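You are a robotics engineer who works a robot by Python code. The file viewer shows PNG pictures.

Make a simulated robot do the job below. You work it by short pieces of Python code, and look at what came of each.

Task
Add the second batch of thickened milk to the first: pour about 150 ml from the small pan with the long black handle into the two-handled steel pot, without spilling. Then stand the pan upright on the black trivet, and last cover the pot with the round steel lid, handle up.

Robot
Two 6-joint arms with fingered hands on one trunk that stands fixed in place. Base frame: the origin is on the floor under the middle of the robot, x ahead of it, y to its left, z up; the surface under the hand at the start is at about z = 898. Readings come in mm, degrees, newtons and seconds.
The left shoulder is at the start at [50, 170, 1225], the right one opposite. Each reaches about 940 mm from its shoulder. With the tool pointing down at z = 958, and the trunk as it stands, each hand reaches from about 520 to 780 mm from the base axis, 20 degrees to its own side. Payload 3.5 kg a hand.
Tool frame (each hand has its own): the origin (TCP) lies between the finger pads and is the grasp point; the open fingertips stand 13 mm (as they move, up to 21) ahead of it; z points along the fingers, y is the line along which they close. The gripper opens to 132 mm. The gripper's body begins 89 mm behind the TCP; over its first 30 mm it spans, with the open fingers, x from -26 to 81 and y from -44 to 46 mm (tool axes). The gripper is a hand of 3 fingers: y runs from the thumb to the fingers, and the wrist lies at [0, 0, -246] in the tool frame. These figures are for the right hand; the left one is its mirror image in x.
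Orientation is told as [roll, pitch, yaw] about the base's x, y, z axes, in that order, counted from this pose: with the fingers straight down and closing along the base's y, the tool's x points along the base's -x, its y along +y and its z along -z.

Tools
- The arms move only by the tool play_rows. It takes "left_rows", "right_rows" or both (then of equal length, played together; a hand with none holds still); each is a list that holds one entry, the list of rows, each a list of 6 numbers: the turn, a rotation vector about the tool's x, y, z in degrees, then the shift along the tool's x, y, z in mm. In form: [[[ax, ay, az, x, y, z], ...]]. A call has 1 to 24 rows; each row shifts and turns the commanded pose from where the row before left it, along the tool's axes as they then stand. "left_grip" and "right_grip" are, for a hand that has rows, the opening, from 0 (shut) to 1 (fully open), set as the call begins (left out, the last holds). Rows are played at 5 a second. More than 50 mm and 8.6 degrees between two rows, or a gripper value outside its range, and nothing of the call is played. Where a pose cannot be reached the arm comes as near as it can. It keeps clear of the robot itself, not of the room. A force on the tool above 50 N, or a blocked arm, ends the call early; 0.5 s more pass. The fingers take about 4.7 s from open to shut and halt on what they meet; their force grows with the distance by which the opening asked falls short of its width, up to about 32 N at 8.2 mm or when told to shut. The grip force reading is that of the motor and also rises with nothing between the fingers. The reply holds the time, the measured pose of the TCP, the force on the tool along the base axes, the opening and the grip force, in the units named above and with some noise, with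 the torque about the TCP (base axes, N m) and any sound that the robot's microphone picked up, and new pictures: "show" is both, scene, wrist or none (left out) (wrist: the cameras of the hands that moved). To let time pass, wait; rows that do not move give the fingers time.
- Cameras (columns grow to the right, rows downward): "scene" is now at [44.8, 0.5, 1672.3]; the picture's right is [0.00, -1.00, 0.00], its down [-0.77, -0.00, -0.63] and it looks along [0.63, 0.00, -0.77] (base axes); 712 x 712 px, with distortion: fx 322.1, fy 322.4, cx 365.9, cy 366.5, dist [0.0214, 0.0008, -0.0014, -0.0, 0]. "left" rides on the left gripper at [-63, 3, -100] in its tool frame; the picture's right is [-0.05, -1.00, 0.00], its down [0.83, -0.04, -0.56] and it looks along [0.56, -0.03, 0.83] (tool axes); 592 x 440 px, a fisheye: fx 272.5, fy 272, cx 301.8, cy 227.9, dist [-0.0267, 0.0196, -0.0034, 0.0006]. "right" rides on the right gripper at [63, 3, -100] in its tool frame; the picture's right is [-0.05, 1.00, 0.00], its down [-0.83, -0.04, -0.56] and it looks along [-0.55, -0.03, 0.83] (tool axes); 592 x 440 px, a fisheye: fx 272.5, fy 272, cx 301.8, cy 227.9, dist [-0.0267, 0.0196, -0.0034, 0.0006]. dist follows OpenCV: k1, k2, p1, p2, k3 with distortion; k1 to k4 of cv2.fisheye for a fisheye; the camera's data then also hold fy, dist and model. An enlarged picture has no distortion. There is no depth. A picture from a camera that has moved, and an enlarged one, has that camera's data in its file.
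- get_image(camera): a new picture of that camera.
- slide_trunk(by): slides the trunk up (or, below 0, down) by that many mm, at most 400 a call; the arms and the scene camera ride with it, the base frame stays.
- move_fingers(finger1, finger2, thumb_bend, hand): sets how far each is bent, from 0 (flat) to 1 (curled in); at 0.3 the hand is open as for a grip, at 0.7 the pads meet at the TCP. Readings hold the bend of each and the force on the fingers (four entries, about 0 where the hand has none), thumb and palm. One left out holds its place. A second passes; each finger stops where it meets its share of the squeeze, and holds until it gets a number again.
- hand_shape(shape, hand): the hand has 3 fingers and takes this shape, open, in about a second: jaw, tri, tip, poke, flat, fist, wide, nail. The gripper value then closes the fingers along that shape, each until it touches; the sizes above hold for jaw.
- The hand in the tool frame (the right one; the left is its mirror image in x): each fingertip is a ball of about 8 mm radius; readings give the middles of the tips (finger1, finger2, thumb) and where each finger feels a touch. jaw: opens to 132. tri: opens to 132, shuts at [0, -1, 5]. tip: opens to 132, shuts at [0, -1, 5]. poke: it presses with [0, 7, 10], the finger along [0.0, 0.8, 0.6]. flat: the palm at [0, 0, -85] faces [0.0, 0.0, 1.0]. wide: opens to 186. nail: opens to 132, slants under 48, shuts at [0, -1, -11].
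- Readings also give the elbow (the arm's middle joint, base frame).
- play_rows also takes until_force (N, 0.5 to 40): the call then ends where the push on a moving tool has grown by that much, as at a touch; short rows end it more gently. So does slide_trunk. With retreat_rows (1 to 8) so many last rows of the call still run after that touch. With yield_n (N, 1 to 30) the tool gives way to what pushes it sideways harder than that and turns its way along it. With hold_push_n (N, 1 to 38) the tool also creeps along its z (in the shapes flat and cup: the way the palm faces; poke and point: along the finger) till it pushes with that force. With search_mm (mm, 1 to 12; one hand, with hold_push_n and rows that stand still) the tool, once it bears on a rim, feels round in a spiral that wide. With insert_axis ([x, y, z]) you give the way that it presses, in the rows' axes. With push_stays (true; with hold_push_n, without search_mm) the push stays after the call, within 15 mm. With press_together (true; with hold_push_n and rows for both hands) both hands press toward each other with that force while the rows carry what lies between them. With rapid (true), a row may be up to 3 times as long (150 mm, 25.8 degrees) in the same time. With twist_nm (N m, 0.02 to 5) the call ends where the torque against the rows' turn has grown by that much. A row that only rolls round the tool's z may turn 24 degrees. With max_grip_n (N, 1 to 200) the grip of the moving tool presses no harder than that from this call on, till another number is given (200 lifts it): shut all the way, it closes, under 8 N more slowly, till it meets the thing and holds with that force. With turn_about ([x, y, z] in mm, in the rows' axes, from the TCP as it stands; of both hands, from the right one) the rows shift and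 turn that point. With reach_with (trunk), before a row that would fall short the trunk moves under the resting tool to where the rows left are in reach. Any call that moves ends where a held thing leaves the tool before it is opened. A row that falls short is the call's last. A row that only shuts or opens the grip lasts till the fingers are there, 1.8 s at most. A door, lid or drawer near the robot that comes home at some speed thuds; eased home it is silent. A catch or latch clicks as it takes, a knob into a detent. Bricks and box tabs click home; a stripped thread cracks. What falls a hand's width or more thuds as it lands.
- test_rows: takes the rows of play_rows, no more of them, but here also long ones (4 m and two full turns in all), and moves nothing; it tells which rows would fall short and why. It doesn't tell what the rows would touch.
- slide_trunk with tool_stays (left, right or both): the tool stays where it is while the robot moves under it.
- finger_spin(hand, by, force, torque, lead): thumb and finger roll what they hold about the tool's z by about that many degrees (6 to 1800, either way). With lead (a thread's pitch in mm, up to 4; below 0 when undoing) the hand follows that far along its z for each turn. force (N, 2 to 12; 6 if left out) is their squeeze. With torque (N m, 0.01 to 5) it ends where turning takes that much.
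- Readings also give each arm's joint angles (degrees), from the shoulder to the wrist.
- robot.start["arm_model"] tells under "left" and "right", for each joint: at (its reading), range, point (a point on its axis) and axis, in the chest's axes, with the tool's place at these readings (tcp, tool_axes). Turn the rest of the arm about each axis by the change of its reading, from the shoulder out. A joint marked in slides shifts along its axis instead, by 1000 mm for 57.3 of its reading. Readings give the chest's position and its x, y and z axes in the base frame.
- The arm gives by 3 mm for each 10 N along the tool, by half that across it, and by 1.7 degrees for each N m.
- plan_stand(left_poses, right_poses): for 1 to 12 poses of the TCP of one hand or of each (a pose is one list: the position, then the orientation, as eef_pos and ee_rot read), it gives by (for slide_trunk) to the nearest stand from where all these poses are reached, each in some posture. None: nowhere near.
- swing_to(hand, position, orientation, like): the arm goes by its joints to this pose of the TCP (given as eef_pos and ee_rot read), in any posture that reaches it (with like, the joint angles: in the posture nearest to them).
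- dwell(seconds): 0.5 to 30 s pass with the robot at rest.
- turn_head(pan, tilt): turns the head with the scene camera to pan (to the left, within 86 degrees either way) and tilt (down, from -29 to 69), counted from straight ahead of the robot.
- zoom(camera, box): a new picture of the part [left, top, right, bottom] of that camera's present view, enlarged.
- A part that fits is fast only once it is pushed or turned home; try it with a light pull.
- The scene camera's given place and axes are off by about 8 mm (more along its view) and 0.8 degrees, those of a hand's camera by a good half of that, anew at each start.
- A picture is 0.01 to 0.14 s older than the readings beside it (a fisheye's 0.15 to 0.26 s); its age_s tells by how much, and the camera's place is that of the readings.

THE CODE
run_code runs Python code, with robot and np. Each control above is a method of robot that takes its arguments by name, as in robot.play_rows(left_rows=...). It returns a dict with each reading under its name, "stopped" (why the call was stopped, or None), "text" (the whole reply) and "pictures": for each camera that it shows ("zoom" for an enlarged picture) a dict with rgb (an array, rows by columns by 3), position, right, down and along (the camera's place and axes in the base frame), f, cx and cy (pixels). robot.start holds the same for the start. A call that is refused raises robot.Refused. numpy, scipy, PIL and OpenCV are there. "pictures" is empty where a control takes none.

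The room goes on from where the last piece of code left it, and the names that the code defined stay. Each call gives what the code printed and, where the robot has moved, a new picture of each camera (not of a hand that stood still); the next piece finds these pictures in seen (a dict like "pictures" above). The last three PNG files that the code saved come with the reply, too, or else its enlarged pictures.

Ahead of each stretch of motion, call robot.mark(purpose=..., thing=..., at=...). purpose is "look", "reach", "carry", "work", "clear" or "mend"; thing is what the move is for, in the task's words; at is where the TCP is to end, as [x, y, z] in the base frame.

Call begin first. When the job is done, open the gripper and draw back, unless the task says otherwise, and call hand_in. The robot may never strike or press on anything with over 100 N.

Request:
begin()

```text
The code runs in /workdir/runs/start0.
time: 0.0
left_eef_pos: [591.3, 320.3, 1244.7]
left_ee_rot: [0.1, -0.4, 0.1]
left_contact_force: [0.3, -0.3, -0.3]
left_wrist_torque: [0.01, -0.01, -0.01]
left_grip_width: 131.7
left_grip_force: 0.0
left_shape: jaw
left_bend: [0.3, 0.3, 0.3]
left_finger forces: [0.1, 0.0, 0.0, 0.0, 0.0, 0.1]
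left_fingertips: [[-12.0, 74.6, 4.4], [12.5, 73.9, 4.5], [-0.7, -75.3, 4.6]]
left_joint angles: [15.5, 115.6, 0.0, 11.4, 0.0, -115.2, 74.5]
left_elbow: [501.0, 295.1, 1448.9]
right_eef_pos: [683.7, -169.0, 1078.7]
right_ee_rot: [0.0, 0.1, 0.1]
right_contact_force: [-0.5, -0.9, -0.2]
right_wrist_torque: [0.01, 0.01, 0.03]
right_grip_width: 131.9
right_grip_force: 0.1
right_shape: jaw
right_bend: [0.3, 0.3, 0.3]
right_finger forces: [0.0, 0.1, 0.1, 0.0, 0.0, 0.0]
right_fingertips: [[12.0, 74.6, 5.1], [-12.6, 73.5, 5.3], [-0.2, -74.7, 3.6]]
right_joint angles: [0.0, 99.1, 0.0, 12.6, 0.0, -99.1, -90.0]
right_elbow: [582.5, -170.2, 1311.2]
trunk travel left (down, up): [-710.0, 0.0]
chest position: [1.1, -0.1, 1224.2]
chest axes: [[1.0, 0.0, -0.0011], [0.0, 1.0, -0.0002], [0.0011, 0.0002, 1.0]]
head pan, tilt: [0.2, 50.7]
at 0 s; pictures: scene, right, left
```

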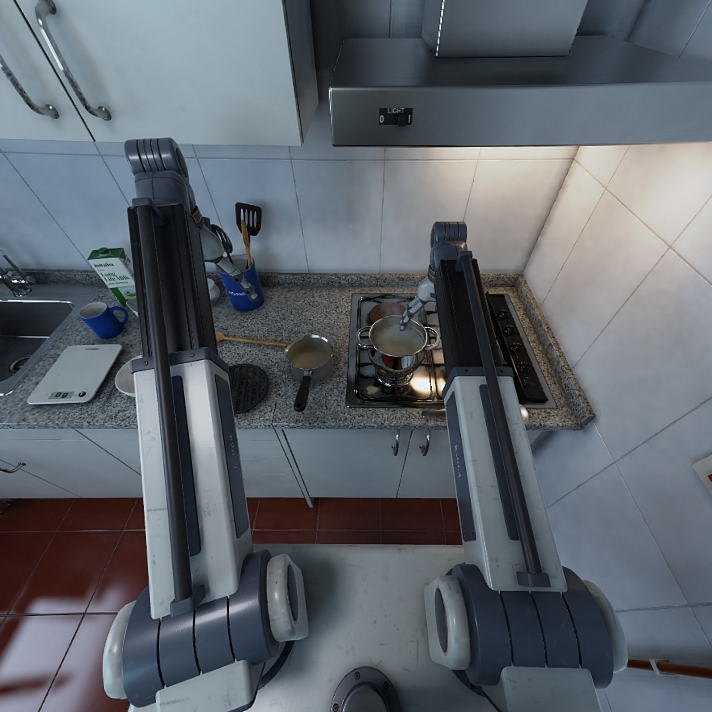

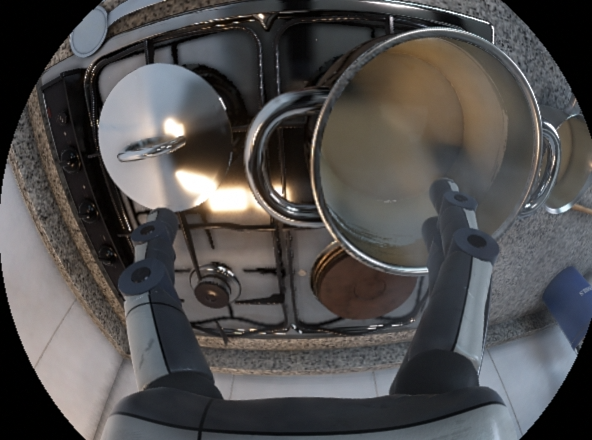

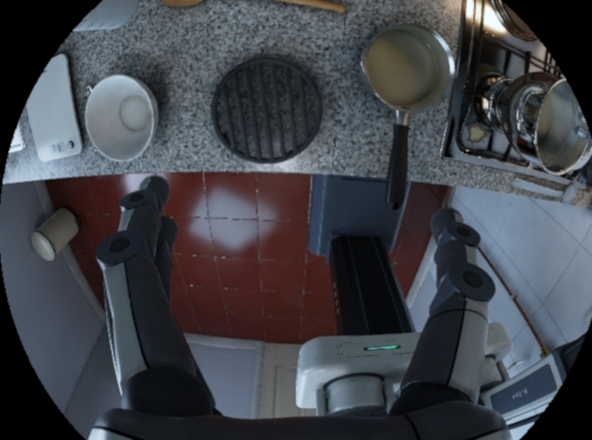

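```python
import json
print(robot.start.keys())
for k,v in robot.start['pictures'].items():
    print(k,{a:b for a,b in v.items() if a!='rgb'})
print(json.dumps(robot.start['arm_model'],default=lambda o:np.array(o).tolist()))
z1=robot.zoom(camera='scene',box=[260,310,380,430])
z2=robot.zoom(camera='scene',box=[340,290,460,410])
z3=robot.zoom(camera='left',box=[320,10,520,220])
for z in (z1,z2,z3): print({a:b for a,b in z['pictures']['zoom'].items() if a!='rgb'}, z['pictures']['zoom']['rgb'].shape)
```

```text
dict_keys(['stopped', 'text', 'time', 'left_eef_pos', 'left_ee_rot', 'left_contact_force', 'left_wrist_torque', 'left_grip_width', 'left_grip_force', 'left_shape', 'left_bend', 'left_finger forces', 'left_fingertips', 'left_joint angles', 'left_elbow', 'right_eef_pos', 'right_ee_rot', 'right_contact_force', 'right_wrist_torque', 'right_grip_width', 'right_grip_force', 'right_shape', 'right_bend', 'right_finger forces', 'right_fingertips', 'right_joint angles', 'right_elbow', 'trunk travel left (down, up)', 'chest position', 'chest axes', 'head pan, tilt', 'pictures', 'arm_model'])
scene {'position': array([4.4800e+01, 5.0000e-01, 1.6723e+03]), 'right': array([ 2.8e-03, -1.0e+00,  2.0e-04]), 'down': array([-0.7746, -0.0023, -0.6325]), 'along': array([ 0.6325,  0.0016, -0.7746]), 'f': 322.1, 'cx': 365.9, 'cy': 366.5, 'fy': 322.4, 'dist': array([ 0.0214,  0.0008, -0.0014, -0.    ,  0.    ]), 'model': 'radial', 'age_s': 0.032}
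right {'position': array([ 620.8, -166.3, 1179.7]), 'right': array([5.140e-02, 9.986e-01, 5.000e-04]), 'down': array([ 0.8319, -0.0431,  0.5532]), 'along': array([ 0.5525, -0.028 , -0.833 ]), 'f': 272.5, 'cx': 301.8, 'cy': 227.9, 'fy': 272.0, 'dist': array([-0.0267,  0.0196, -0.0034,  0.0006]), 'model': 'fisheye', 'age_s': 0.169}
left {'position': array([ 652.5,  322. , 1344.8]), 'right': array([ 5.220e-02, -9.986e-01, -9.000e-04]), 'down': array([-0.8335, -0.0441,  0.5508]), 'along': array([-0.55  , -0.028 , -0.8347]), 'f': 272.5, 'cx': 301.8, 'cy': 227.9, 'fy': 272.0, 'dist': array([-0.0267,  0.0196, -0.0034,  0.0006]), 'model': 'fisheye', 'age_s': 0.21}
{"left": {"at": [15.48, 115.6, 0.0, 11.37, 0.0, -115.17, 74.52], "range": [[-107.0, 107.0], [38.0, 138.0], [0.0, 0.0], [0.0, 16.0], [-164.0, 164.0], [-115.0, 115.0], [-172.0, 172.0]], "point": [[48.8, 169.8, -129.2], [48.6, 169.8, 0.8], [309.2, 241.9, 130.8], [498.9, 294.5, 225.4], [498.9, 294.5, 225.4], [585.8, 318.6, 268.7], [586.4, 318.7, 203.7]], "axis": [[-0.0011, -0.0002, 1.0], [0.2669, -0.9637, 0.0001], [0.0, 0.0, 0.0], [0.8686, 0.2406, 0.4331], [-0.8686, -0.2406, -0.4331], [0.2669, -0.9637, 0.0001], [-0.0084, -0.0023, 1.0]], "slides": [false, false, false, true, false, false, false], "tcp": [587.9, 319.1, 22.3], "tool_axes": [[-1.0, 0.0, -0.0084], [0.0, 1.0, 0.0023], [0.0084, 0.0023, -1.0]]}, "right": {"at": [0.0, 99.13, 0.0, 12.63, 0.0, -99.13, -90.0], "range": [[-107.0, 107.0], [38.0, 138.0], [0.0, 0.0], [0.0, 16.0], [-164.0, 164.0], [-115.0, 115.0], [-172.0, 172.0]], "point": [[48.8, -170.2, -129.2], [48.6, -170.2, 0.8], [344.8, -170.3, 48.7], [582.2, -170.3, 87.1], [582.2, -170.3, 87.1], [680.9, -170.3, 103.1], [681.0, -170.3, 38.1]], "axis": [[0.0011, 0.0002, -1.0], [0.0, -1.0, -0.0002], [0.0, 0.0, 0.0], [0.9872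, -0.0001, 0.1597], [0.9872, -0.0001, 0.1597], [0.0, -1.0, -0.0001], [0.0011, 0.0001, -1.0]], "slides": [false, false, false, true, false, false, false], "tcp": [681.2, -170.2, -143.3], "tool_axes": [[-1.0, 0.0001, -0.0011], [0.0001, 1.0, 0.0001], [0.0011, 0.0001, -1.0]]}}
{'position': array([4.4800e+01, 5.0000e-01, 1.6723e+03]), 'right': array([ 2.8e-03, -1.0e+00,  2.0e-04]), 'down': array([-0.7746, -0.0023, -0.6325]), 'along': array([ 0.6325,  0.0016, -0.7746]), 'f': 1914.3, 'cx': 627.9, 'cy': 334.9, 'age_s': 0.032} (712, 712, 3)
{'position': array([4.4800e+01, 5.0000e-01, 1.6723e+03]), 'right': array([ 2.8e-03, -1.0e+00,  2.0e-04]), 'down': array([-0.7746, -0.0023, -0.6325]), 'along': array([ 0.6325,  0.0016, -0.7746]), 'f': 1914.3, 'cx': 153.5, 'cy': 453.2, 'age_s': 0.032} (712, 712, 3)
{'position': array([ 652.5,  322. , 1344.8]), 'right': array([ 5.220e-02, -9.986e-01, -9.000e-04]), 'down': array([-0.8335, -0.0441,  0.5508]), 'along': array([-0.55  , -0.028 , -0.8347]), 'f': 279.9, 'cx': -8.3, 'cy': 600.0, 'age_s': 0.21} (592, 592, 3)
at 0 s; pictures: 002_zoom.png, 003_zoom.png, 004_zoom.png
```

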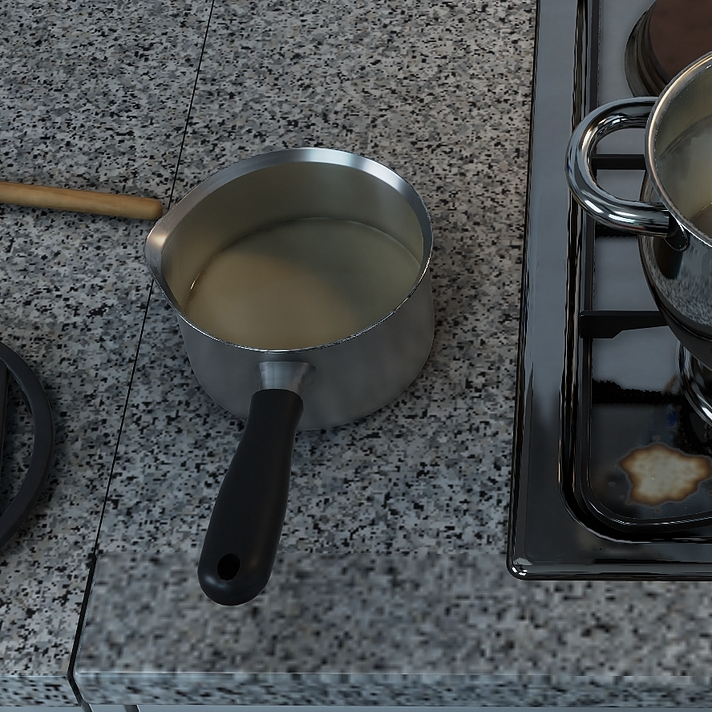

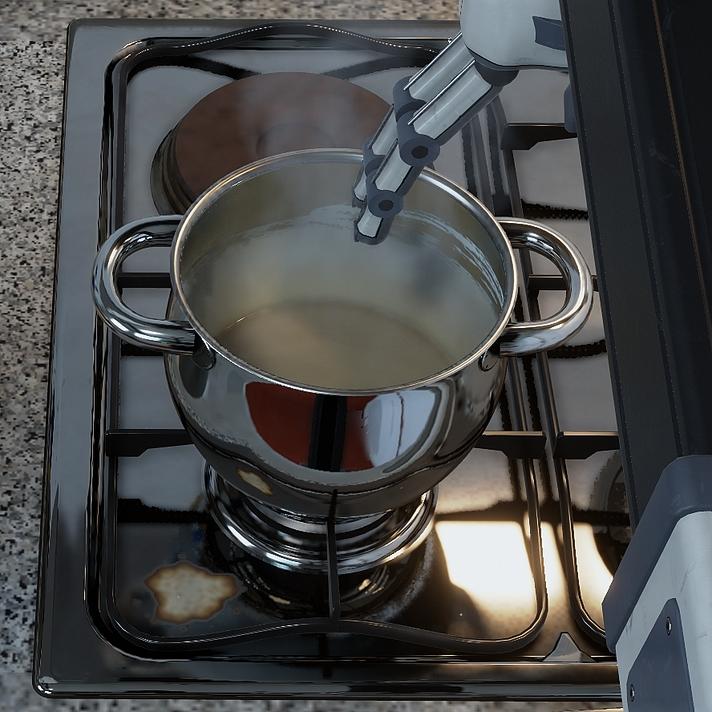

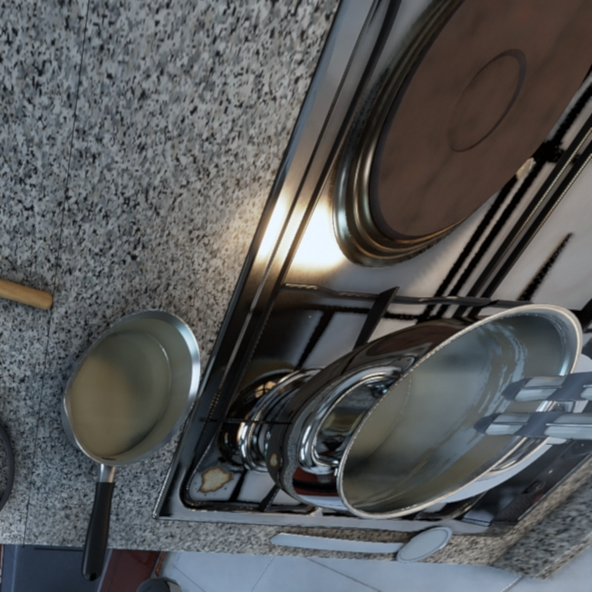

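```python
import cv2
from PIL import Image, ImageDraw
from scipy.spatial.transform import Rotation as Rot
from scipy.optimize import least_squares
np.set_printoptions(precision=3,suppress=True,linewidth=160)
def camR(c): 
    return np.array([c['right'],c['down'],c['along']],float)
def proj(c,P):
    P=np.atleast_2d(np.array(P,float)); q=(P-c['position'])@camR(c).T
    m=c.get('model'); fy=c.get('fy',c['f'])
    if m=='fisheye':
        r=np.hypot(q[:,0],q[:,1]); th=np.arctan2(r,q[:,2]); k=c['dist']
        td=th*(1+k[0]*th**2+k[1]*th**4+k[2]*th**6+k[3]*th**8)
        x=q[:,0]/np.maximum(r,1e-9)*td; y=q[:,1]/np.maximum(r,1e-9)*td
    else:
        x=q[:,0]/q[:,2]; y=q[:,1]/q[:,2]
        if m=='radial':
            k1,k2,p1,p2,k3=c['dist']; r2=x*x+y*y; s=1+k1*r2+k2*r2**2+k3*r2**3
            x,y=x*s+2*p1*x*y+p2*(r2+2*x*x), y*s+p1*(r2+2*y*y)+2*p2*x*y
    return np.c_[x*c['f']+c['cx'],y*fy+c['cy']]
def ray(c,uv):
    uv=np.atleast_2d(np.array(uv,float)); m=c.get('model'); fy=c.get('fy',c['f'])
    x=(uv[:,0]-c['cx'])/c['f']; y=(uv[:,1]-c['cy'])/fy
    if m=='fisheye':
        td=np.hypot(x,y); th=td.copy(); k=c['dist']
        for i in range(30): th=td/(1+k[0]*th**2+k[1]*th**4+k[2]*th**6+k[3]*th**8)
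        d=np.c_[x/np.maximum(td,1e-9)*np.sin(th),y/np.maximum(td,1e-9)*np.sin(th),np.cos(th)]
    else:
        if m=='radial':
            p=cv2.undistortPoints(np.c_[x,y].reshape(-1,1,2),np.eye(3),np.array(c['dist'])).reshape(-1,2); x,y=p[:,0],p[:,1]
        d=np.c_[x,y,np.ones_like(x)]
    d=d@camR(c); return d/np.linalg.norm(d,axis=1)[:,None]
def onz(c,uv,z):
    d=ray(c,uv); t=(z-c['position'][2])/d[:,2]; return c['position']+d*t[:,None]
def tri(obs):
    A=np.zeros((3,3));b=np.zeros(3);L=[]
    for c,uv in obs:
        d=ray(c,uv)[0]; M=np.eye(3)-np.outer(d,d); A+=M; b+=M@c['position']; L.append((M,c['position']))
    P=np.linalg.solve(A,b); return P,[float(np.linalg.norm(M@(P-o))) for M,o in L]
S0=robot.start['pictures']
Zpan=z1['pictures']['zoom']; Zpot=z2['pictures']['zoom']
def zoom(cam,box):
    z=robot.zoom(camera=cam,box=box)['pictures']['zoom']; print({a:b for a,b in z.items() if a in('f','cx','cy')}, z['rgb'].shape); return z
ZLpan=zoom('left',[355,20,460,120])
ZLh=zoom('left',[345,105,455,215])
ZRlid=zoom('right',[95,60,245,215])
```

```text
{'f': 806.4, 'cx': -144.4, 'cy': 936.1} (592, 592, 3)
{'f': 1107.2, 'cx': -177.2, 'cy': 631.4} (592, 592, 3)
{'f': 613.5, 'cx': 721.9, 'cy': 604.3} (592, 592, 3)
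at 0 s; pictures: 005_zoom.png, 006_zoom.png, 007_zoom.png
```

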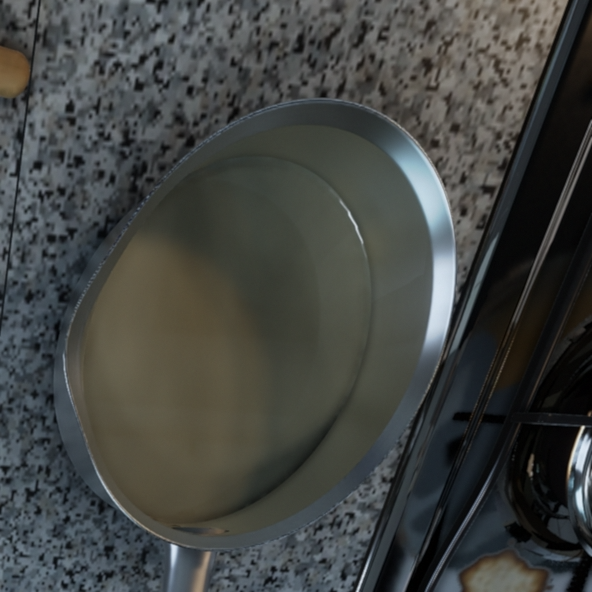

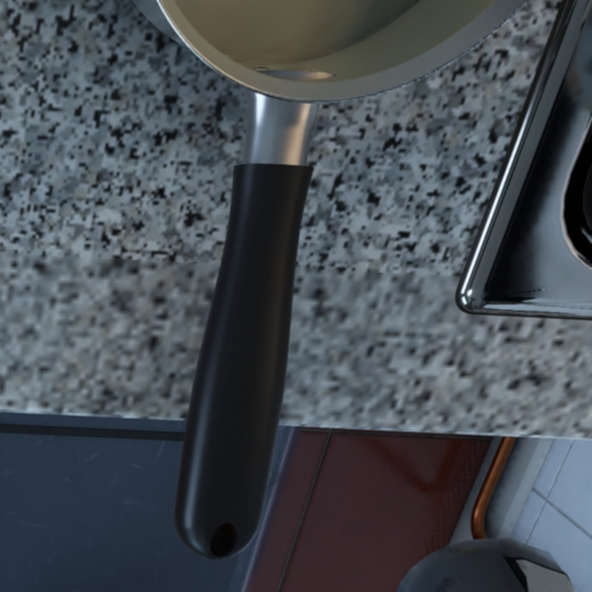

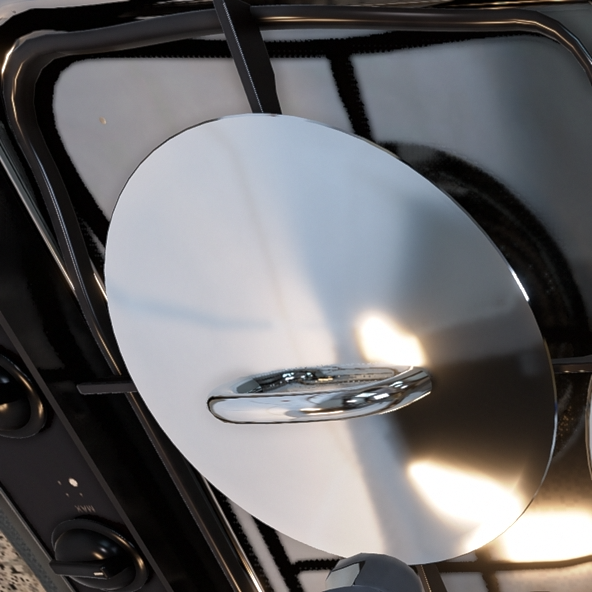

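```python
print('hole',tri([(Zpan,(229,567)),(ZLh,(223,540))]))
print('black start mid',tri([(Zpan,(277,390)),(ZLh,(273,165))]))
print('spoon end',tri([(Zpan,(162,209)),(ZLpan,(28,72))]))
print('hob corner',tri([(Zpan,(513,575)),(ZLh,(462,310))]))
print('spout',tri([(Zpan,(146,250)),(ZLpan,(64,355))]))
def fitcircle(obs,x0):
    def res(p):
        r=[]
        for c,uv in obs:
            P=onz(c,uv,p[2]); r+=list(np.hypot(P[:,0]-p[0],P[:,1]-p[1])-p[3])
        return np.array(r)
    s=least_squares(res,x0); return s.x,res(s.x)
pan_s=[(305,147),(360,156),(405,180),(428,215),(433,245),(420,283),(385,320),(340,341),(280,351),(230,344),(195,325),(250,157)]
pan_l=[(320,98),(380,112),(425,155),(450,220),(456,270),(445,350),(410,425),(360,485),(290,533),(220,550),(160,538),(120,508),(250,114)]
print('pan',fitcircle([(Zpan,pan_s),(ZLpan,pan_l)],[690,150,970,65]))
ZL0=z3['pictures']['zoom']
pot_s=[(170,268),(185,215),(230,175),(290,152),(330,148),(450,182),(495,222),(518,280),(505,330),(465,368),(400,392),(345,396),(280,385),(220,355),(185,315)]
pot_r=[(311,160),(320,110),(350,63),(400,33),(440,28),(490,45),(530,90),(545,145),(535,200),(400,273),(350,250),(320,210)]
pot_l=[(337,490),(350,440),(400,375),(460,328),(530,304),(570,312),(583,340),(520,455),(440,503),(380,518),(350,512)]
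print('pot',fitcircle([(Zpot,pot_s),(S0['right'],pot_r),(ZL0,pot_l)],[650,-80,1050,80]))
ZRpot=zoom('right',[300,20,560,280])
ZLtriv=zoom('left',[205,45,330,170])
Ztriv=zoom('scene',[190,330,310,450])
```

```text
hole (array([470.614, 168.254, 996.955]), [1.6918446401424243, 1.6918446401424336])
black start mid (array([590.134, 169.132, 960.002]), [3.3910221921411257, 3.391022192141126])
spoon end (array([764.193, 260.107, 898.808]), [1.3310604371387245, 1.3310604371387824])
hob corner (array([528.516,  56.557, 899.574]), [0.7459639348433217, 0.7459639348433276])
spout (array([673.412, 241.912, 966.021]), [2.1980790906881484, 2.1980790906881653])
pan (array([677.235, 167.693, 967.076,  67.917]), array([ 0.445, -0.17 ,  0.756,  0.612,  1.273,  1.037,  0.806, -0.545, -1.013, -1.212, -2.392, -0.31 ,  0.446,  0.086, -0.856, -1.687, -1.251, -0.236, -0.177,
       -0.422, -0.054,  0.663,  1.48 ,  1.958,  0.761]))
pot (array([ 665.743,  -85.093, 1050.417,   79.347]), array([ 0.433, -0.639, -2.234, -2.049, -2.211, -3.958, -3.065, -0.608,  1.168,  1.684,  1.756,  1.938,  2.279,  2.313,  1.063, -0.463, -1.584, -3.315, -6.028,
       -7.622, -9.379, -8.352, -1.325,  7.292,  4.498,  2.35 ,  1.264,  3.341,  1.403,  0.753,  0.82 , -1.979, -2.206, -0.953, 11.441,  5.14 ,  3.03 ,  4.004]))
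{'f': 242.9, 'cx': 71.0, 'cy': 520.6} (592, 592, 3)
{'f': 930.7, 'cx': 447.8, 'cy': 794.1} (592, 592, 3)
{'f': 1915.6, 'cx': 1041.6, 'cy': 216.2} (712, 712, 3)
at 0 s; pictures: 008_zoom.png, 009_zoom.png, 010_zoom.png
```

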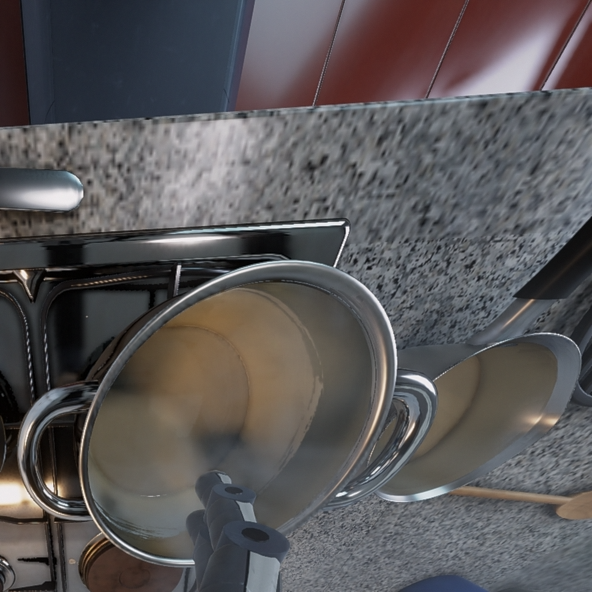

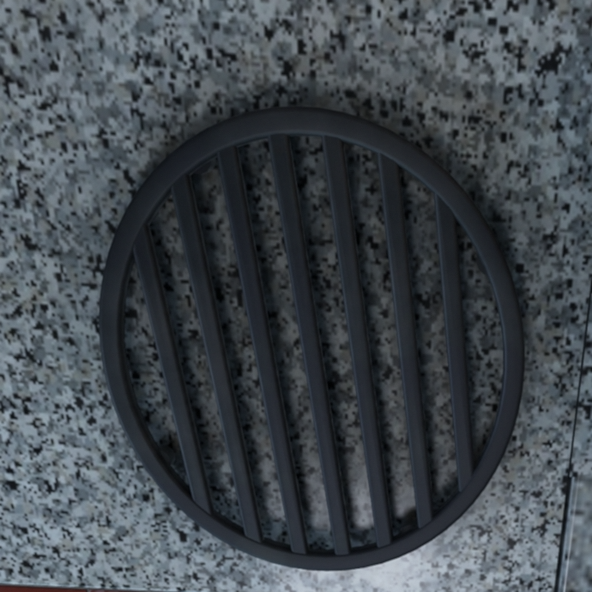

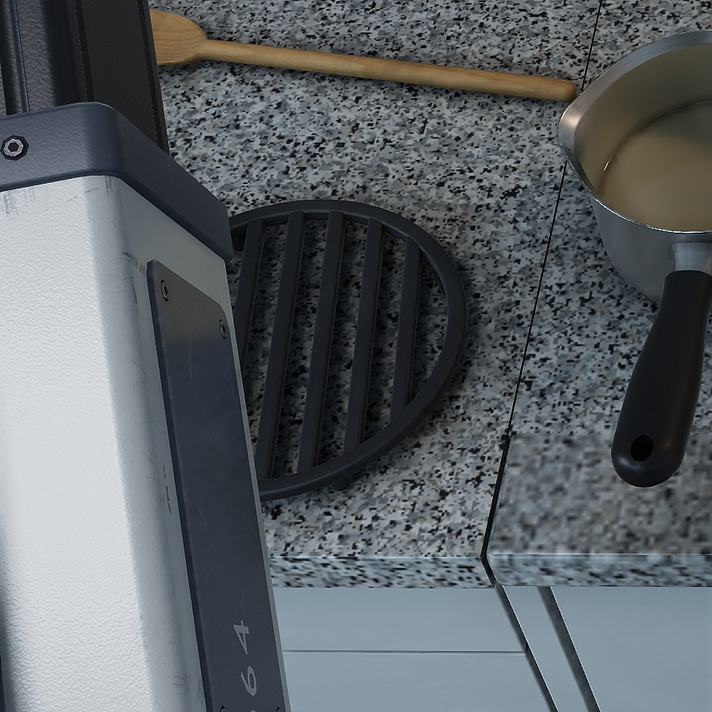

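```python
def ortho(c,x0,x1,y0,y1,z,res=0.5):
    xs=np.arange(x1,x0,-res); ys=np.arange(y1,y0,-res)
    X,Y=np.meshgrid(xs,ys,indexing='ij'); P=np.c_[X.ravel(),Y.ravel(),np.full(X.size,z)]
    uv=proj(c,P).astype(np.float32); q=(P-c['position'])@np.array(c['along'])
    uv[q<=1]=-1000
    im=cv2.remap(c['rgb'],uv[:,0].reshape(X.shape),uv[:,1].reshape(X.shape),cv2.INTER_CUBIC)
    return im,xs,ys
def zq(cam,box): return robot.zoom(camera=cam,box=box)['pictures']['zoom']
ZR1=zq('right',[490,200,590,300]); ZR2=zq('right',[470,10,560,100]); 
a=ortho(Zpan,450,950,0,450,898,1)[0]; b=ortho(ZL0,450,950,0,450,898,1)[0]; c=ortho(S0['right'],450,950,0,450,898,1)[0]
Image.fromarray(np.hstack([a,b,c])).save('o1.png')
a=ortho(S0['scene'],400,1150,-650,800,898,1.5)[0]; b=ortho(S0['right'],400,1150,-650,800,898,1.5)[0]
Image.fromarray(np.vstack([a,b])).save('o2.png')
```

```text
at 0 s; pictures: o1.png, o2.png
```

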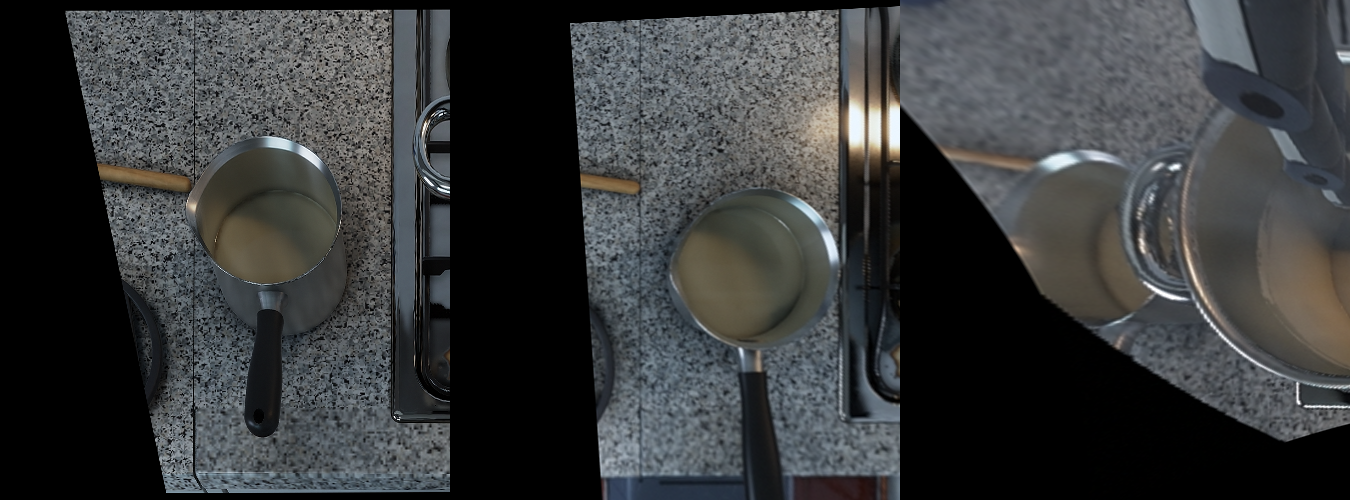

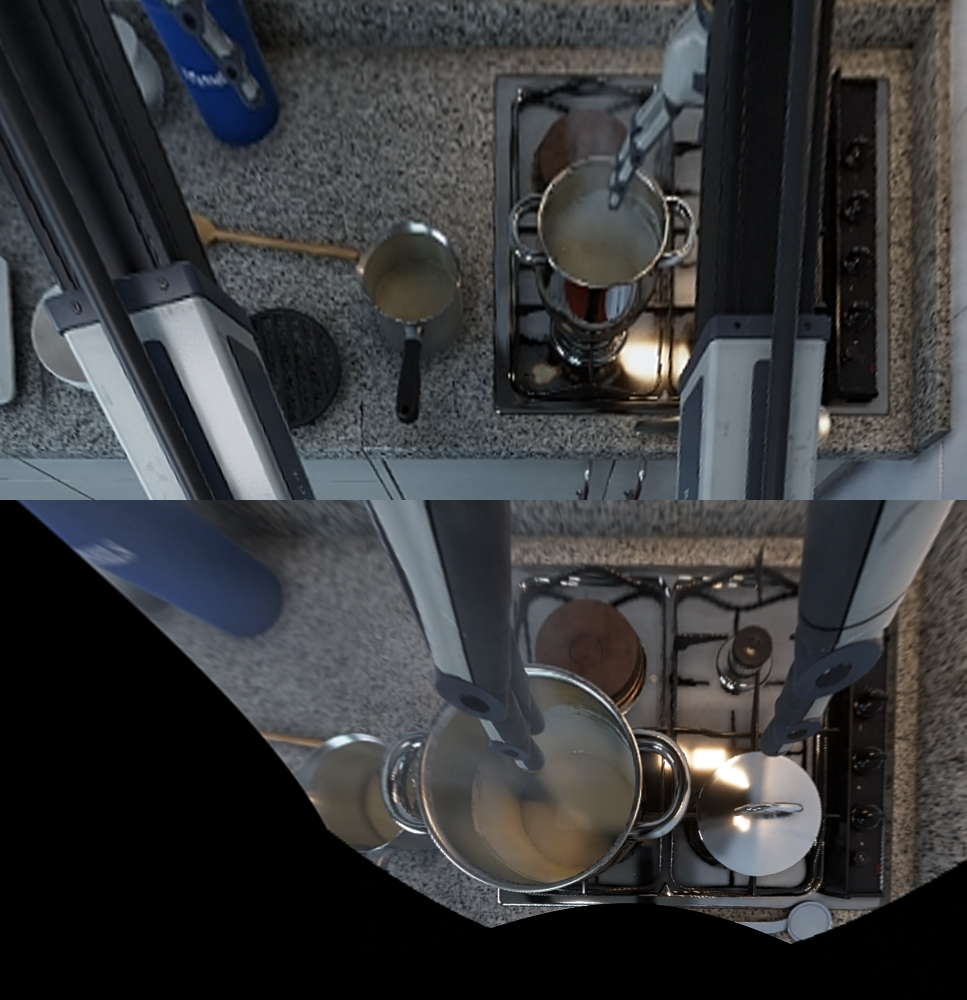

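```python
SZ=[zq('scene',b) for b in ([230,270,350,390],[230,350,350,470],[340,350,460,470],[490,270,610,390],[490,350,610,470],[50,330,170,450])]
LZ=[zq('left',b) for b in ([300,0,400,90],[380,0,470,90],[300,80,400,180],[400,110,500,210],[130,0,230,90],[130,80,230,180],[215,0,315,90],[480,150,560,220])]
RZ=[zq('right',b) for b in ([490,200,570,290],[440,0,530,80],[200,0,300,60],[300,0,400,60],[0,100,90,200],[200,320,300,400],[300,320,400,400],[30,220,120,310],[490,60,560,130])]
def g(im):
    x=cv2.cvtColor(im,cv2.COLOR_RGB2GRAY).astype(np.float32); return cv2.GaussianBlur(x,(0,0),1.2)-cv2.GaussianBlur(x,(0,0),6)
def matches(A,B,z=898,box=(470,1080,-560,750),h=16,s=22,thr=0.62):
    out=[]
    oa=[ortho(c,*box,z,1.0) for c in A]; ob=[ortho(c,*box,z,1.0) for c in B]
    xs,ys=oa[0][1:]
    ga=[g(o[0]) for o in oa]; gb=[g(o[0]) for o in ob]
    va=[cv2.erode((o[0].sum(2)>0).astype(np.uint8),np.ones((2*(h+s)+1,)*2,np.uint8)) for o in oa]
    vb=[cv2.erode((o[0].sum(2)>0).astype(np.uint8),np.ones((2*h+5,)*2,np.uint8)) for o in ob]
    for i in range(h+s,len(xs)-h-s,16):
        for j in range(h+s,len(ys)-h-s,16):
            x,y=xs[i],ys[j]
            if 510<x<1060 and -550<y<75: continue
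            best=None
            for ia in range(len(A)):
                if not va[ia][i,j]: continue
                for ib in range(len(B)):
                    if not vb[ib][i,j]: continue
                    T=gb[ib][i-h:i+h+1,j-h:j+h+1]; W=ga[ia][i-h-s:i+h+s+1,j-h-s:j+h+s+1]
                    r=cv2.matchTemplate(W,T,cv2.TM_CCOEFF_NORMED); _,m,_,l=cv2.minMaxLoc(r)
                    if m<thr or min(l)==0 or max(l)==2*s: continue
                    r2=r.copy(); r2[max(0,l[1]-4):l[1]+5,max(0,l[0]-4):l[0]+5]=-1
                    if r2.max()>m-0.22: continue
                    sp=lambda a,b,c:0.5*(a-c)/(a-2*b+c)
                    dj=l[0]-s+sp(*r[l[1],l[0]-1:l[0]+2]); di=l[1]-s+sp(*r[l[1]-1:l[1]+2,l[0]])
                    if best is None or m>best[-1]: best=(x-di,y-dj,x,y,m)
            if best: out.append(best)
    return np.array(out)
mL=matches(SZ,LZ,box=(440,1120,-620,750)); mR=matches(SZ,RZ,box=(440,1120,-620,750),h=13,thr=0.55)
print(len(mL),len(mR))
for m in (mL[::max(1,len(mL)//25)],mR[::max(1,len(mR)//30)]):
    print(np.c_[m[:,2:4],m[:,:2]-m[:,2:4],m[:,4]])
ZRf=zoom('right',[400,160,500,260]); ZRt=zoom('right',[110,190,210,290]); Zf=zoom('scene',[380,290,440,350])
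```

```text
35 28
[[ 714.     376.       0.73    -4.675    0.967]
 [ 714.     360.       0.632   -4.48     0.941]
 [ 666.     232.       0.45    -2.948    0.642]
 [ 650.     232.       0.787   -3.031    0.917]
 [ 650.     216.       0.811   -2.477    0.749]
 [ 634.     216.       1.141   -3.046    0.676]
 [ 602.     216.       1.325   -2.882    0.875]
 [ 602.     120.       0.845   -2.527    0.718]
 [ 602.     104.       0.669   -2.517    0.858]
 [ 586.     216.       1.425   -2.642    0.751]
 [ 586.     104.       0.8     -2.416    0.966]
 [ 570.     104.       1.011   -2.381    0.98 ]
 [ 554.     104.       1.095   -2.355    0.982]
 [ 538.     104.       1.19    -2.274    0.976]
 [ 522.     104.       1.349   -2.251    0.928]
 [ 522.      88.       1.201   -2.152    0.989]
 [ 506.     296.       2.747   -2.963    0.888]
 [ 506.     104.       1.501   -2.39     0.815]
 [ 506.      88.       1.357   -2.139    0.979]
 [ 506.     -88.       0.267   -1.886    0.963]
 [ 506.    -104.       0.199   -1.877    0.965]
 [ 490.     664.       4.776   -5.774    0.747]
 [ 490.     648.       4.816   -5.585    0.676]
 [ 490.     296.       2.672   -2.991    0.82 ]
 [ 490.     104.       1.088   -2.695    0.714]
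 [ 490.      88.       1.209   -2.157    0.796]
 [ 490.      24.       0.642   -2.075    0.821]
 [ 490.       8.       0.735   -2.107    0.888]
 [ 490.      -8.       0.962   -1.963    0.949]
 [ 490.     -24.       0.804   -1.924    0.942]
 [ 490.     -40.       0.623   -1.846    0.928]
 [ 490.     -56.       0.62    -1.902    0.93 ]
 [ 490.     -72.       0.648   -2.       0.928]
 [ 490.     -88.       0.527   -1.882    0.878]
 [ 490.    -104.       0.468   -1.861    0.836]]
[[ 941.    -581.     -14.638   10.636    0.678]
 [ 749.    -565.     -10.181    5.056    0.944]
 [ 733.    -565.      -9.993    4.654    0.916]
 [ 717.    -565.      -9.654    4.28     0.848]
 [ 701.    -565.      -9.446    3.885    0.855]
 [ 685.    -565.      -9.37     3.478    0.831]
 [ 669.    -565.      -9.317    2.805    0.878]
 [ 653.    -565.      -9.17     2.623    0.773]
 [ 637.    -565.      -9.221    1.891    0.813]
 [ 621.    -565.      -9.095    1.549    0.849]
 [ 605.     203.     -14.227    8.216    0.672]
 [ 605.     155.     -13.836    7.439    0.759]
 [ 605.     139.     -14.092    6.974    0.647]
 [ 605.    -565.      -8.784    1.632    0.747]
 [ 589.     139.     -13.925    6.824    0.976]
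 [ 589.     123.     -13.688    6.293    0.66 ]
 [ 589.    -565.      -8.961    0.748    0.695]
 [ 573.     107.     -14.015    6.148    0.969]
 [ 573.    -565.      -9.286    0.097    0.824]
 [ 557.     107.     -14.329    6.282    0.962]
 [ 557.    -565.      -9.174   -0.196    0.603]
 [ 541.     107.     -14.642    6.263    0.973]
 [ 525.     107.     -14.935    6.43     0.957]
 [ 525.      91.     -14.878    6.046    0.979]
 [ 509.     139.     -15.51     7.445    0.892]
 [ 509.     123.     -15.224    6.715    0.817]
 [ 509.     107.     -15.315    6.603    0.841]
 [ 509.      91.     -15.244    6.198    0.89 ]]
{'f': 1076.1, 'cx': -407.6, 'cy': 388.1} (592, 592, 3)
{'f': 1119.3, 'cx': 985.4, 'cy': 232.0} (592, 592, 3)
{'f': 3823.5, 'cx': -166.9, 'cy': 906.3} (712, 712, 3)
at 0 s; pictures: 036_zoom.png, 037_zoom.png, 038_zoom.png
```

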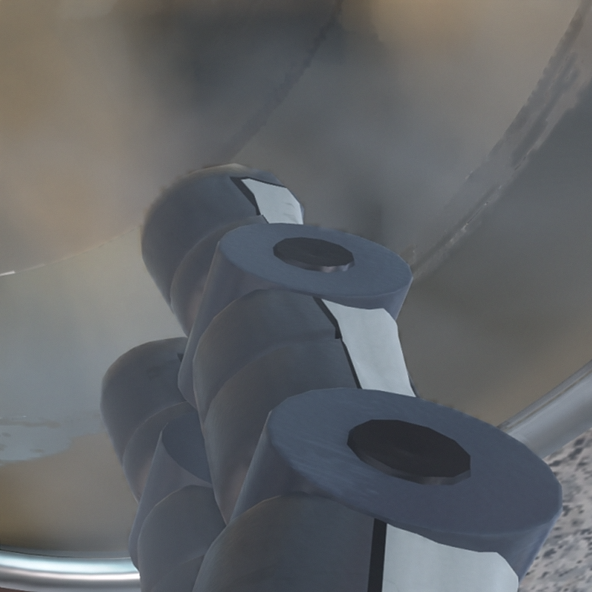

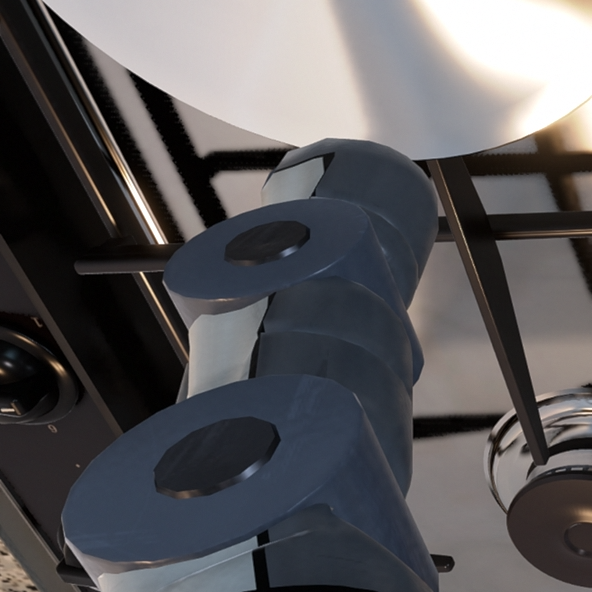

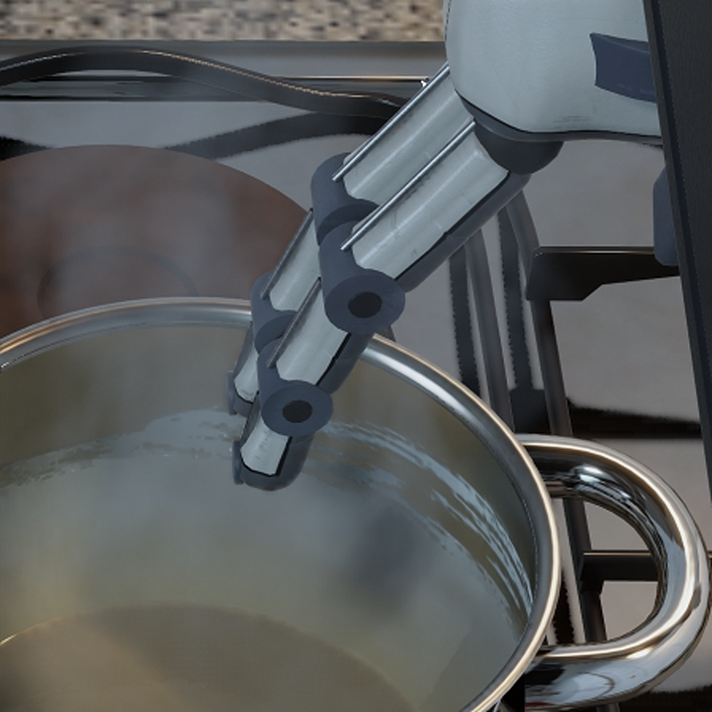

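```python
R0=np.diag([-1.,1,-1])
def rpy2R(rpy): return Rot.from_euler('xyz',rpy,degrees=True).as_matrix()@R0
def R2rpy(R): return Rot.from_matrix(R@R0.T).as_euler('xyz',degrees=True)
def fix(c,p):
    # p: offset in camera axes: 3 mm, 3 deg
    d=dict(c); R=camR(c); U,_,Vt=np.linalg.svd(R); R=U@Vt
    d['position']=np.array(c['position'])+np.array(p[:3])@R
    R2=Rot.from_rotvec(p[3:6],degrees=True).as_matrix().T@R
    d['right'],d['down'],d['along']=R2; return d
st=robot.start
Rr=rpy2R(st['right_ee_rot']); pr=np.array(st['right_eef_pos'])
f1=pr+Rr@np.array([12,74,5]); th=pr+Rr@np.array([0,-75,4])
print(proj(ZRf,f1),proj(ZRt,th),proj(Zf,f1))
def z3d(m): return np.c_[m,np.full(len(m),898.)]
uSL=proj(S0['scene'],z3d(mL[:,:2])); uL=proj(S0['left'],z3d(mL[:,2:4]))
uSR=proj(S0['scene'],z3d(mR[1:,:2])); uR=proj(S0['right'],z3d(mR[1:,2:4]))
pot_r2=[(81,470),(90,405),(120,345),(170,298),(230,271),(285,260),(340,272),(380,305),(396,350),(393,400),(370,455),(330,502),(160,567),(110,543),(88,505)]
pot_f=[(0,342),(90,306),(180,296),(440,362),(510,428),(550,500),(560,550),(548,620),(510,688)]
def res(p,verbose=False):
    ps,pl,pr_=p[:6],p[6:12],p[12:18]; z=p[18]
    r=[ps[:3]/[5,5,8],ps[3:]/0.6,pl[:3]/[3,3,5],pl[3:]/0.4,pr_[:3]/[3,3,5],pr_[3:]/0.4,[(z-898)/3]]
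    s=fix(S0['scene'],ps);l=fix(S0['left'],pl);rr=fix(S0['right'],pr_)
    r.append((onz(s,uSL,z)-onz(l,uL,z))[:,:2].ravel()/0.4)
    r.append((onz(s,uSR,z)-onz(rr,uR,z))[:,:2].ravel()/0.4)
    a=fix(ZRf,pr_); b=fix(Zf,ps); t=fix(ZRt,pr_)
    def dist(c,uv,P):
        d=ray(c,uv)[0]; v=P-c['position']; return v-d*(v@d)
    r+= [dist(a,(222,238),f1)/1.2,dist(t,(352,212),th)/1.2,dist(b,(268,463),f1)/1.5]
    for u,v in (((313,252),(296,411)),((410,448),(364,305))):
        P,_=tri([(a,u),(b,v)]); r.append(dist(a,u,P)/0.4)
    q=p[19:23]
    for c,uv in ((fix(Zpot,ps),pot_s[:8]),(b,pot_f),(fix(ZRpot,pr_),pot_r2),(fix(ZL0,pl),pot_l[:7]+pot_l[8:])):
        P=onz(c,uv,q[2]); r.append((np.hypot(P[:,0]-q[0],P[:,1]-q[1])-q[3])/1.0)
    if verbose:
        for x in r: print(np.array(x).round(1))
    return np.concatenate([np.array(x,float) for x in r])
sol=least_squares(res,np.r_[np.zeros(18),898,665,-85,1050,80],loss='soft_l1',f_scale=2); p=sol.x
print(p); res(p,True)
print(np.sqrt(np.diag(np.linalg.inv(sol.jac.T@sol.jac))))
CAL={'scene':p[:6],'left':p[6:12],'right':p[12:18]}
```

```text
[[286.409 204.839]] [[316.271 211.248]] [[265.083 432.02 ]]
[  -1.153   -1.054   -4.846    0.232    0.047   -0.187    0.657   -2.567   -3.396   -0.084    0.189    0.172    0.039    0.547   -8.656    0.683    0.507
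   -0.366  901.471  666.104  -83.587 1055.759   79.78 ]
[-0.2 -0.2 -0.6]
[ 0.4  0.1 -0.3]
[ 0.2 -0.9 -0.7]
[-0.2  0.5  0.4]
[ 0.   0.2 -1.7]
[ 1.7  1.3 -0.9]
[1.2]
[-0.  -0.6 -0.1 -0.4 -0.5  0.8 -0.1  0.4  0.2  1.6  0.6  0.   0.3  0.2  0.3 -0.   0.1 -0.1  0.1  0.6  0.1  0.   0.2 -0.   0.1 -0.1  0.   0.   0.1  0.  -0.
  0.1  0.6  0.1  0.2 -0.4  0.1  0.1 -0.1  0.1 -0.   0.1 -0.1 -0.1  0.2 -0.   0.  -0.2 -1.1 -1.3 -0.6 -0.1 -1.1 -0.2 -0.6 -0.3  0.2 -0.   0.1  0.  -0.2  0.2
  0.1  0.   0.4 -0.2  0.3  0.   0.4  0.1]
[-0.4 -0.2 -0.4 -0.1  0.   0.   0.2  0.1  0.   0.2 -0.1 -0.4  0.1  0.3 -0.2 -0.5  0.1 -0.2 -0.1 -0.1  0.1  0.8 -0.8  0.5  0.8  1.1  0.2 -0.1  0.5 -0.5  0.4
 -0.   0.1 -0.2 -0.3 -0.5 -0.   0.   0.1 -0.2 -0.1 -0.2  0.   0.1 -0.2  0.1  0.2  0.4  0.5 -0.4 -0.   0.3 -0.2  0.3]
[-0.6  0.1 -0.2]
[ 0.3 -0.4  0.5]
[0.7 0.3 0.7]
[0.1 0.  0.1]
[-0.1 -0.  -0.1]
[-0.9 -1.  -1.6 -0.4 -0.2 -1.7 -1.4 -0. ]
[-1.3  0.2  0.1  1.5  0.2 -0.2 -0.2 -0.6  0.2]
[-1.5  0.1  2.   1.4 -0.3 -0.4 -0.9 -0.6 -0.2  0.6  1.4  0.5  2.1  1.1 -1.5]
[ 0.2 -0.1  1.   2.  -0.1 -0.3  0.7  2.5 -0.9  0.1]
[2.572 1.384 4.09  0.062 0.144 0.16  2.294 1.961 1.719 0.134 0.119 0.172 0.867 0.766 1.407 0.073 0.119 0.175 1.833 1.088 0.844 1.391 0.46 ]
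at 0 s; pictures: none, as the robot has not moved
```

```python
fs=lambda c:fix(c,CAL['scene']); fl=lambda c:fix(c,CAL['left']); fr=lambda c:fix(c,CAL['right'])
print('hole',tri([(fs(Zpan),(229,567)),(fl(ZLh),(223,540))]))
print('black start mid',tri([(fs(Zpan),(277,390)),(fl(ZLh),(273,165))]))
print('spout',tri([(fs(Zpan),(146,250)),(fl(ZLpan),(64,355))]))
pan_r=[(376,493),(395,502),(430,497),(480,475),(520,452),(490,346),(440,376)]
print('pan',fitcircle([(fs(Zpan),pan_s),(fl(ZLpan),pan_l),(fr(ZRpot),pan_r[:4]+pan_r[5:])],[690,150,970,65]))
tr_l=[(295,107),(380,122),(460,185),(510,280),(524,370),(500,470),(430,545),(340,570),(250,550),(170,495),(115,400),(100,315),(130,205),(200,132)]
tr_s=[(320,199),(390,210),(445,250),(468,310),(250,210)]
print('trivet',fitcircle([(fs(Ztriv),tr_s),(fl(ZLtriv),tr_l)],[600,350,910,85]))
lid_r=[(255,113),(190,127),(135,170),(108,230),(105,290),(130,375),(180,455),(250,520),(320,552),(440,562),(500,535),(545,470),(557,410),(540,325),(490,238),(420,172),(340,128)]
for z in (925,930,935,940,945):
    P=onz(fr(ZRlid),lid_r,z); s=least_squares(lambda q:np.hypot(P[:,0]-q[0],P[:,1]-q[1])-q[2],[660,-300,80]); print(z,s.x,np.abs(s.fun).max())
Zp2=zoom('scene',[280,325,340,385]); Zh2=zoom('scene',[272,360,332,420]); ZRp=zoom('right',[535,85,592,220])
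```

```text
hole (array([473.59 , 167.919, 999.631]), [0.14173367455184077, 0.14173367455180777])
black start mid (array([593.177, 168.946, 963.947]), [1.9919364698269577, 1.9919364698267776])
spout (array([675.918, 241.754, 970.94 ]), [0.6436028511898386, 0.643602851189932])
pan (array([680.024, 167.554, 971.483,  67.798]), array([ 0.498, -0.586, -0.031, -0.331,  0.389,  0.436,  0.743, -0.054,  0.099,  0.286, -0.722,  0.18 ,  0.585,  0.567, -0.078, -0.7  , -0.206,  0.75 ,  0.574,
       -0.052, -0.255, -0.087,  0.327,  0.597,  0.521, -1.177,  0.795, -0.313, -1.081, -0.131, -1.542]))
trivet (array([587.191, 372.301, 918.161,  88.769]), array([-0.014,  0.099, -0.384,  0.709,  0.224, -0.187,  0.653, -0.439, -1.68 , -0.709,  1.079,  1.426,  0.133, -1.456, -0.327, -0.352,  0.595,  0.286,  0.346]))
925 [ 670.656 -323.051   86.784] 2.100744054283723
930 [ 669.623 -320.057   85.129] 2.0606860865700867
935 [ 668.59  -317.064   83.474] 2.0206281164926594
940 [ 667.557 -314.07    81.819] 1.980570144219115
945 [ 666.524 -311.076   80.164] 1.9405121695258458
{'f': 3828.6, 'cx': 1019.2, 'cy': 492.4} (712, 712, 3)
{'f': 3823.5, 'cx': 1113.2, 'cy': 77.1} (712, 712, 3)
{'f': 281.3, 'cx': -11.3, 'cy': 603.0} (592, 592, 3)
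at 0 s; pictures: 039_zoom.png, 040_zoom.png, 041_zoom.png
```

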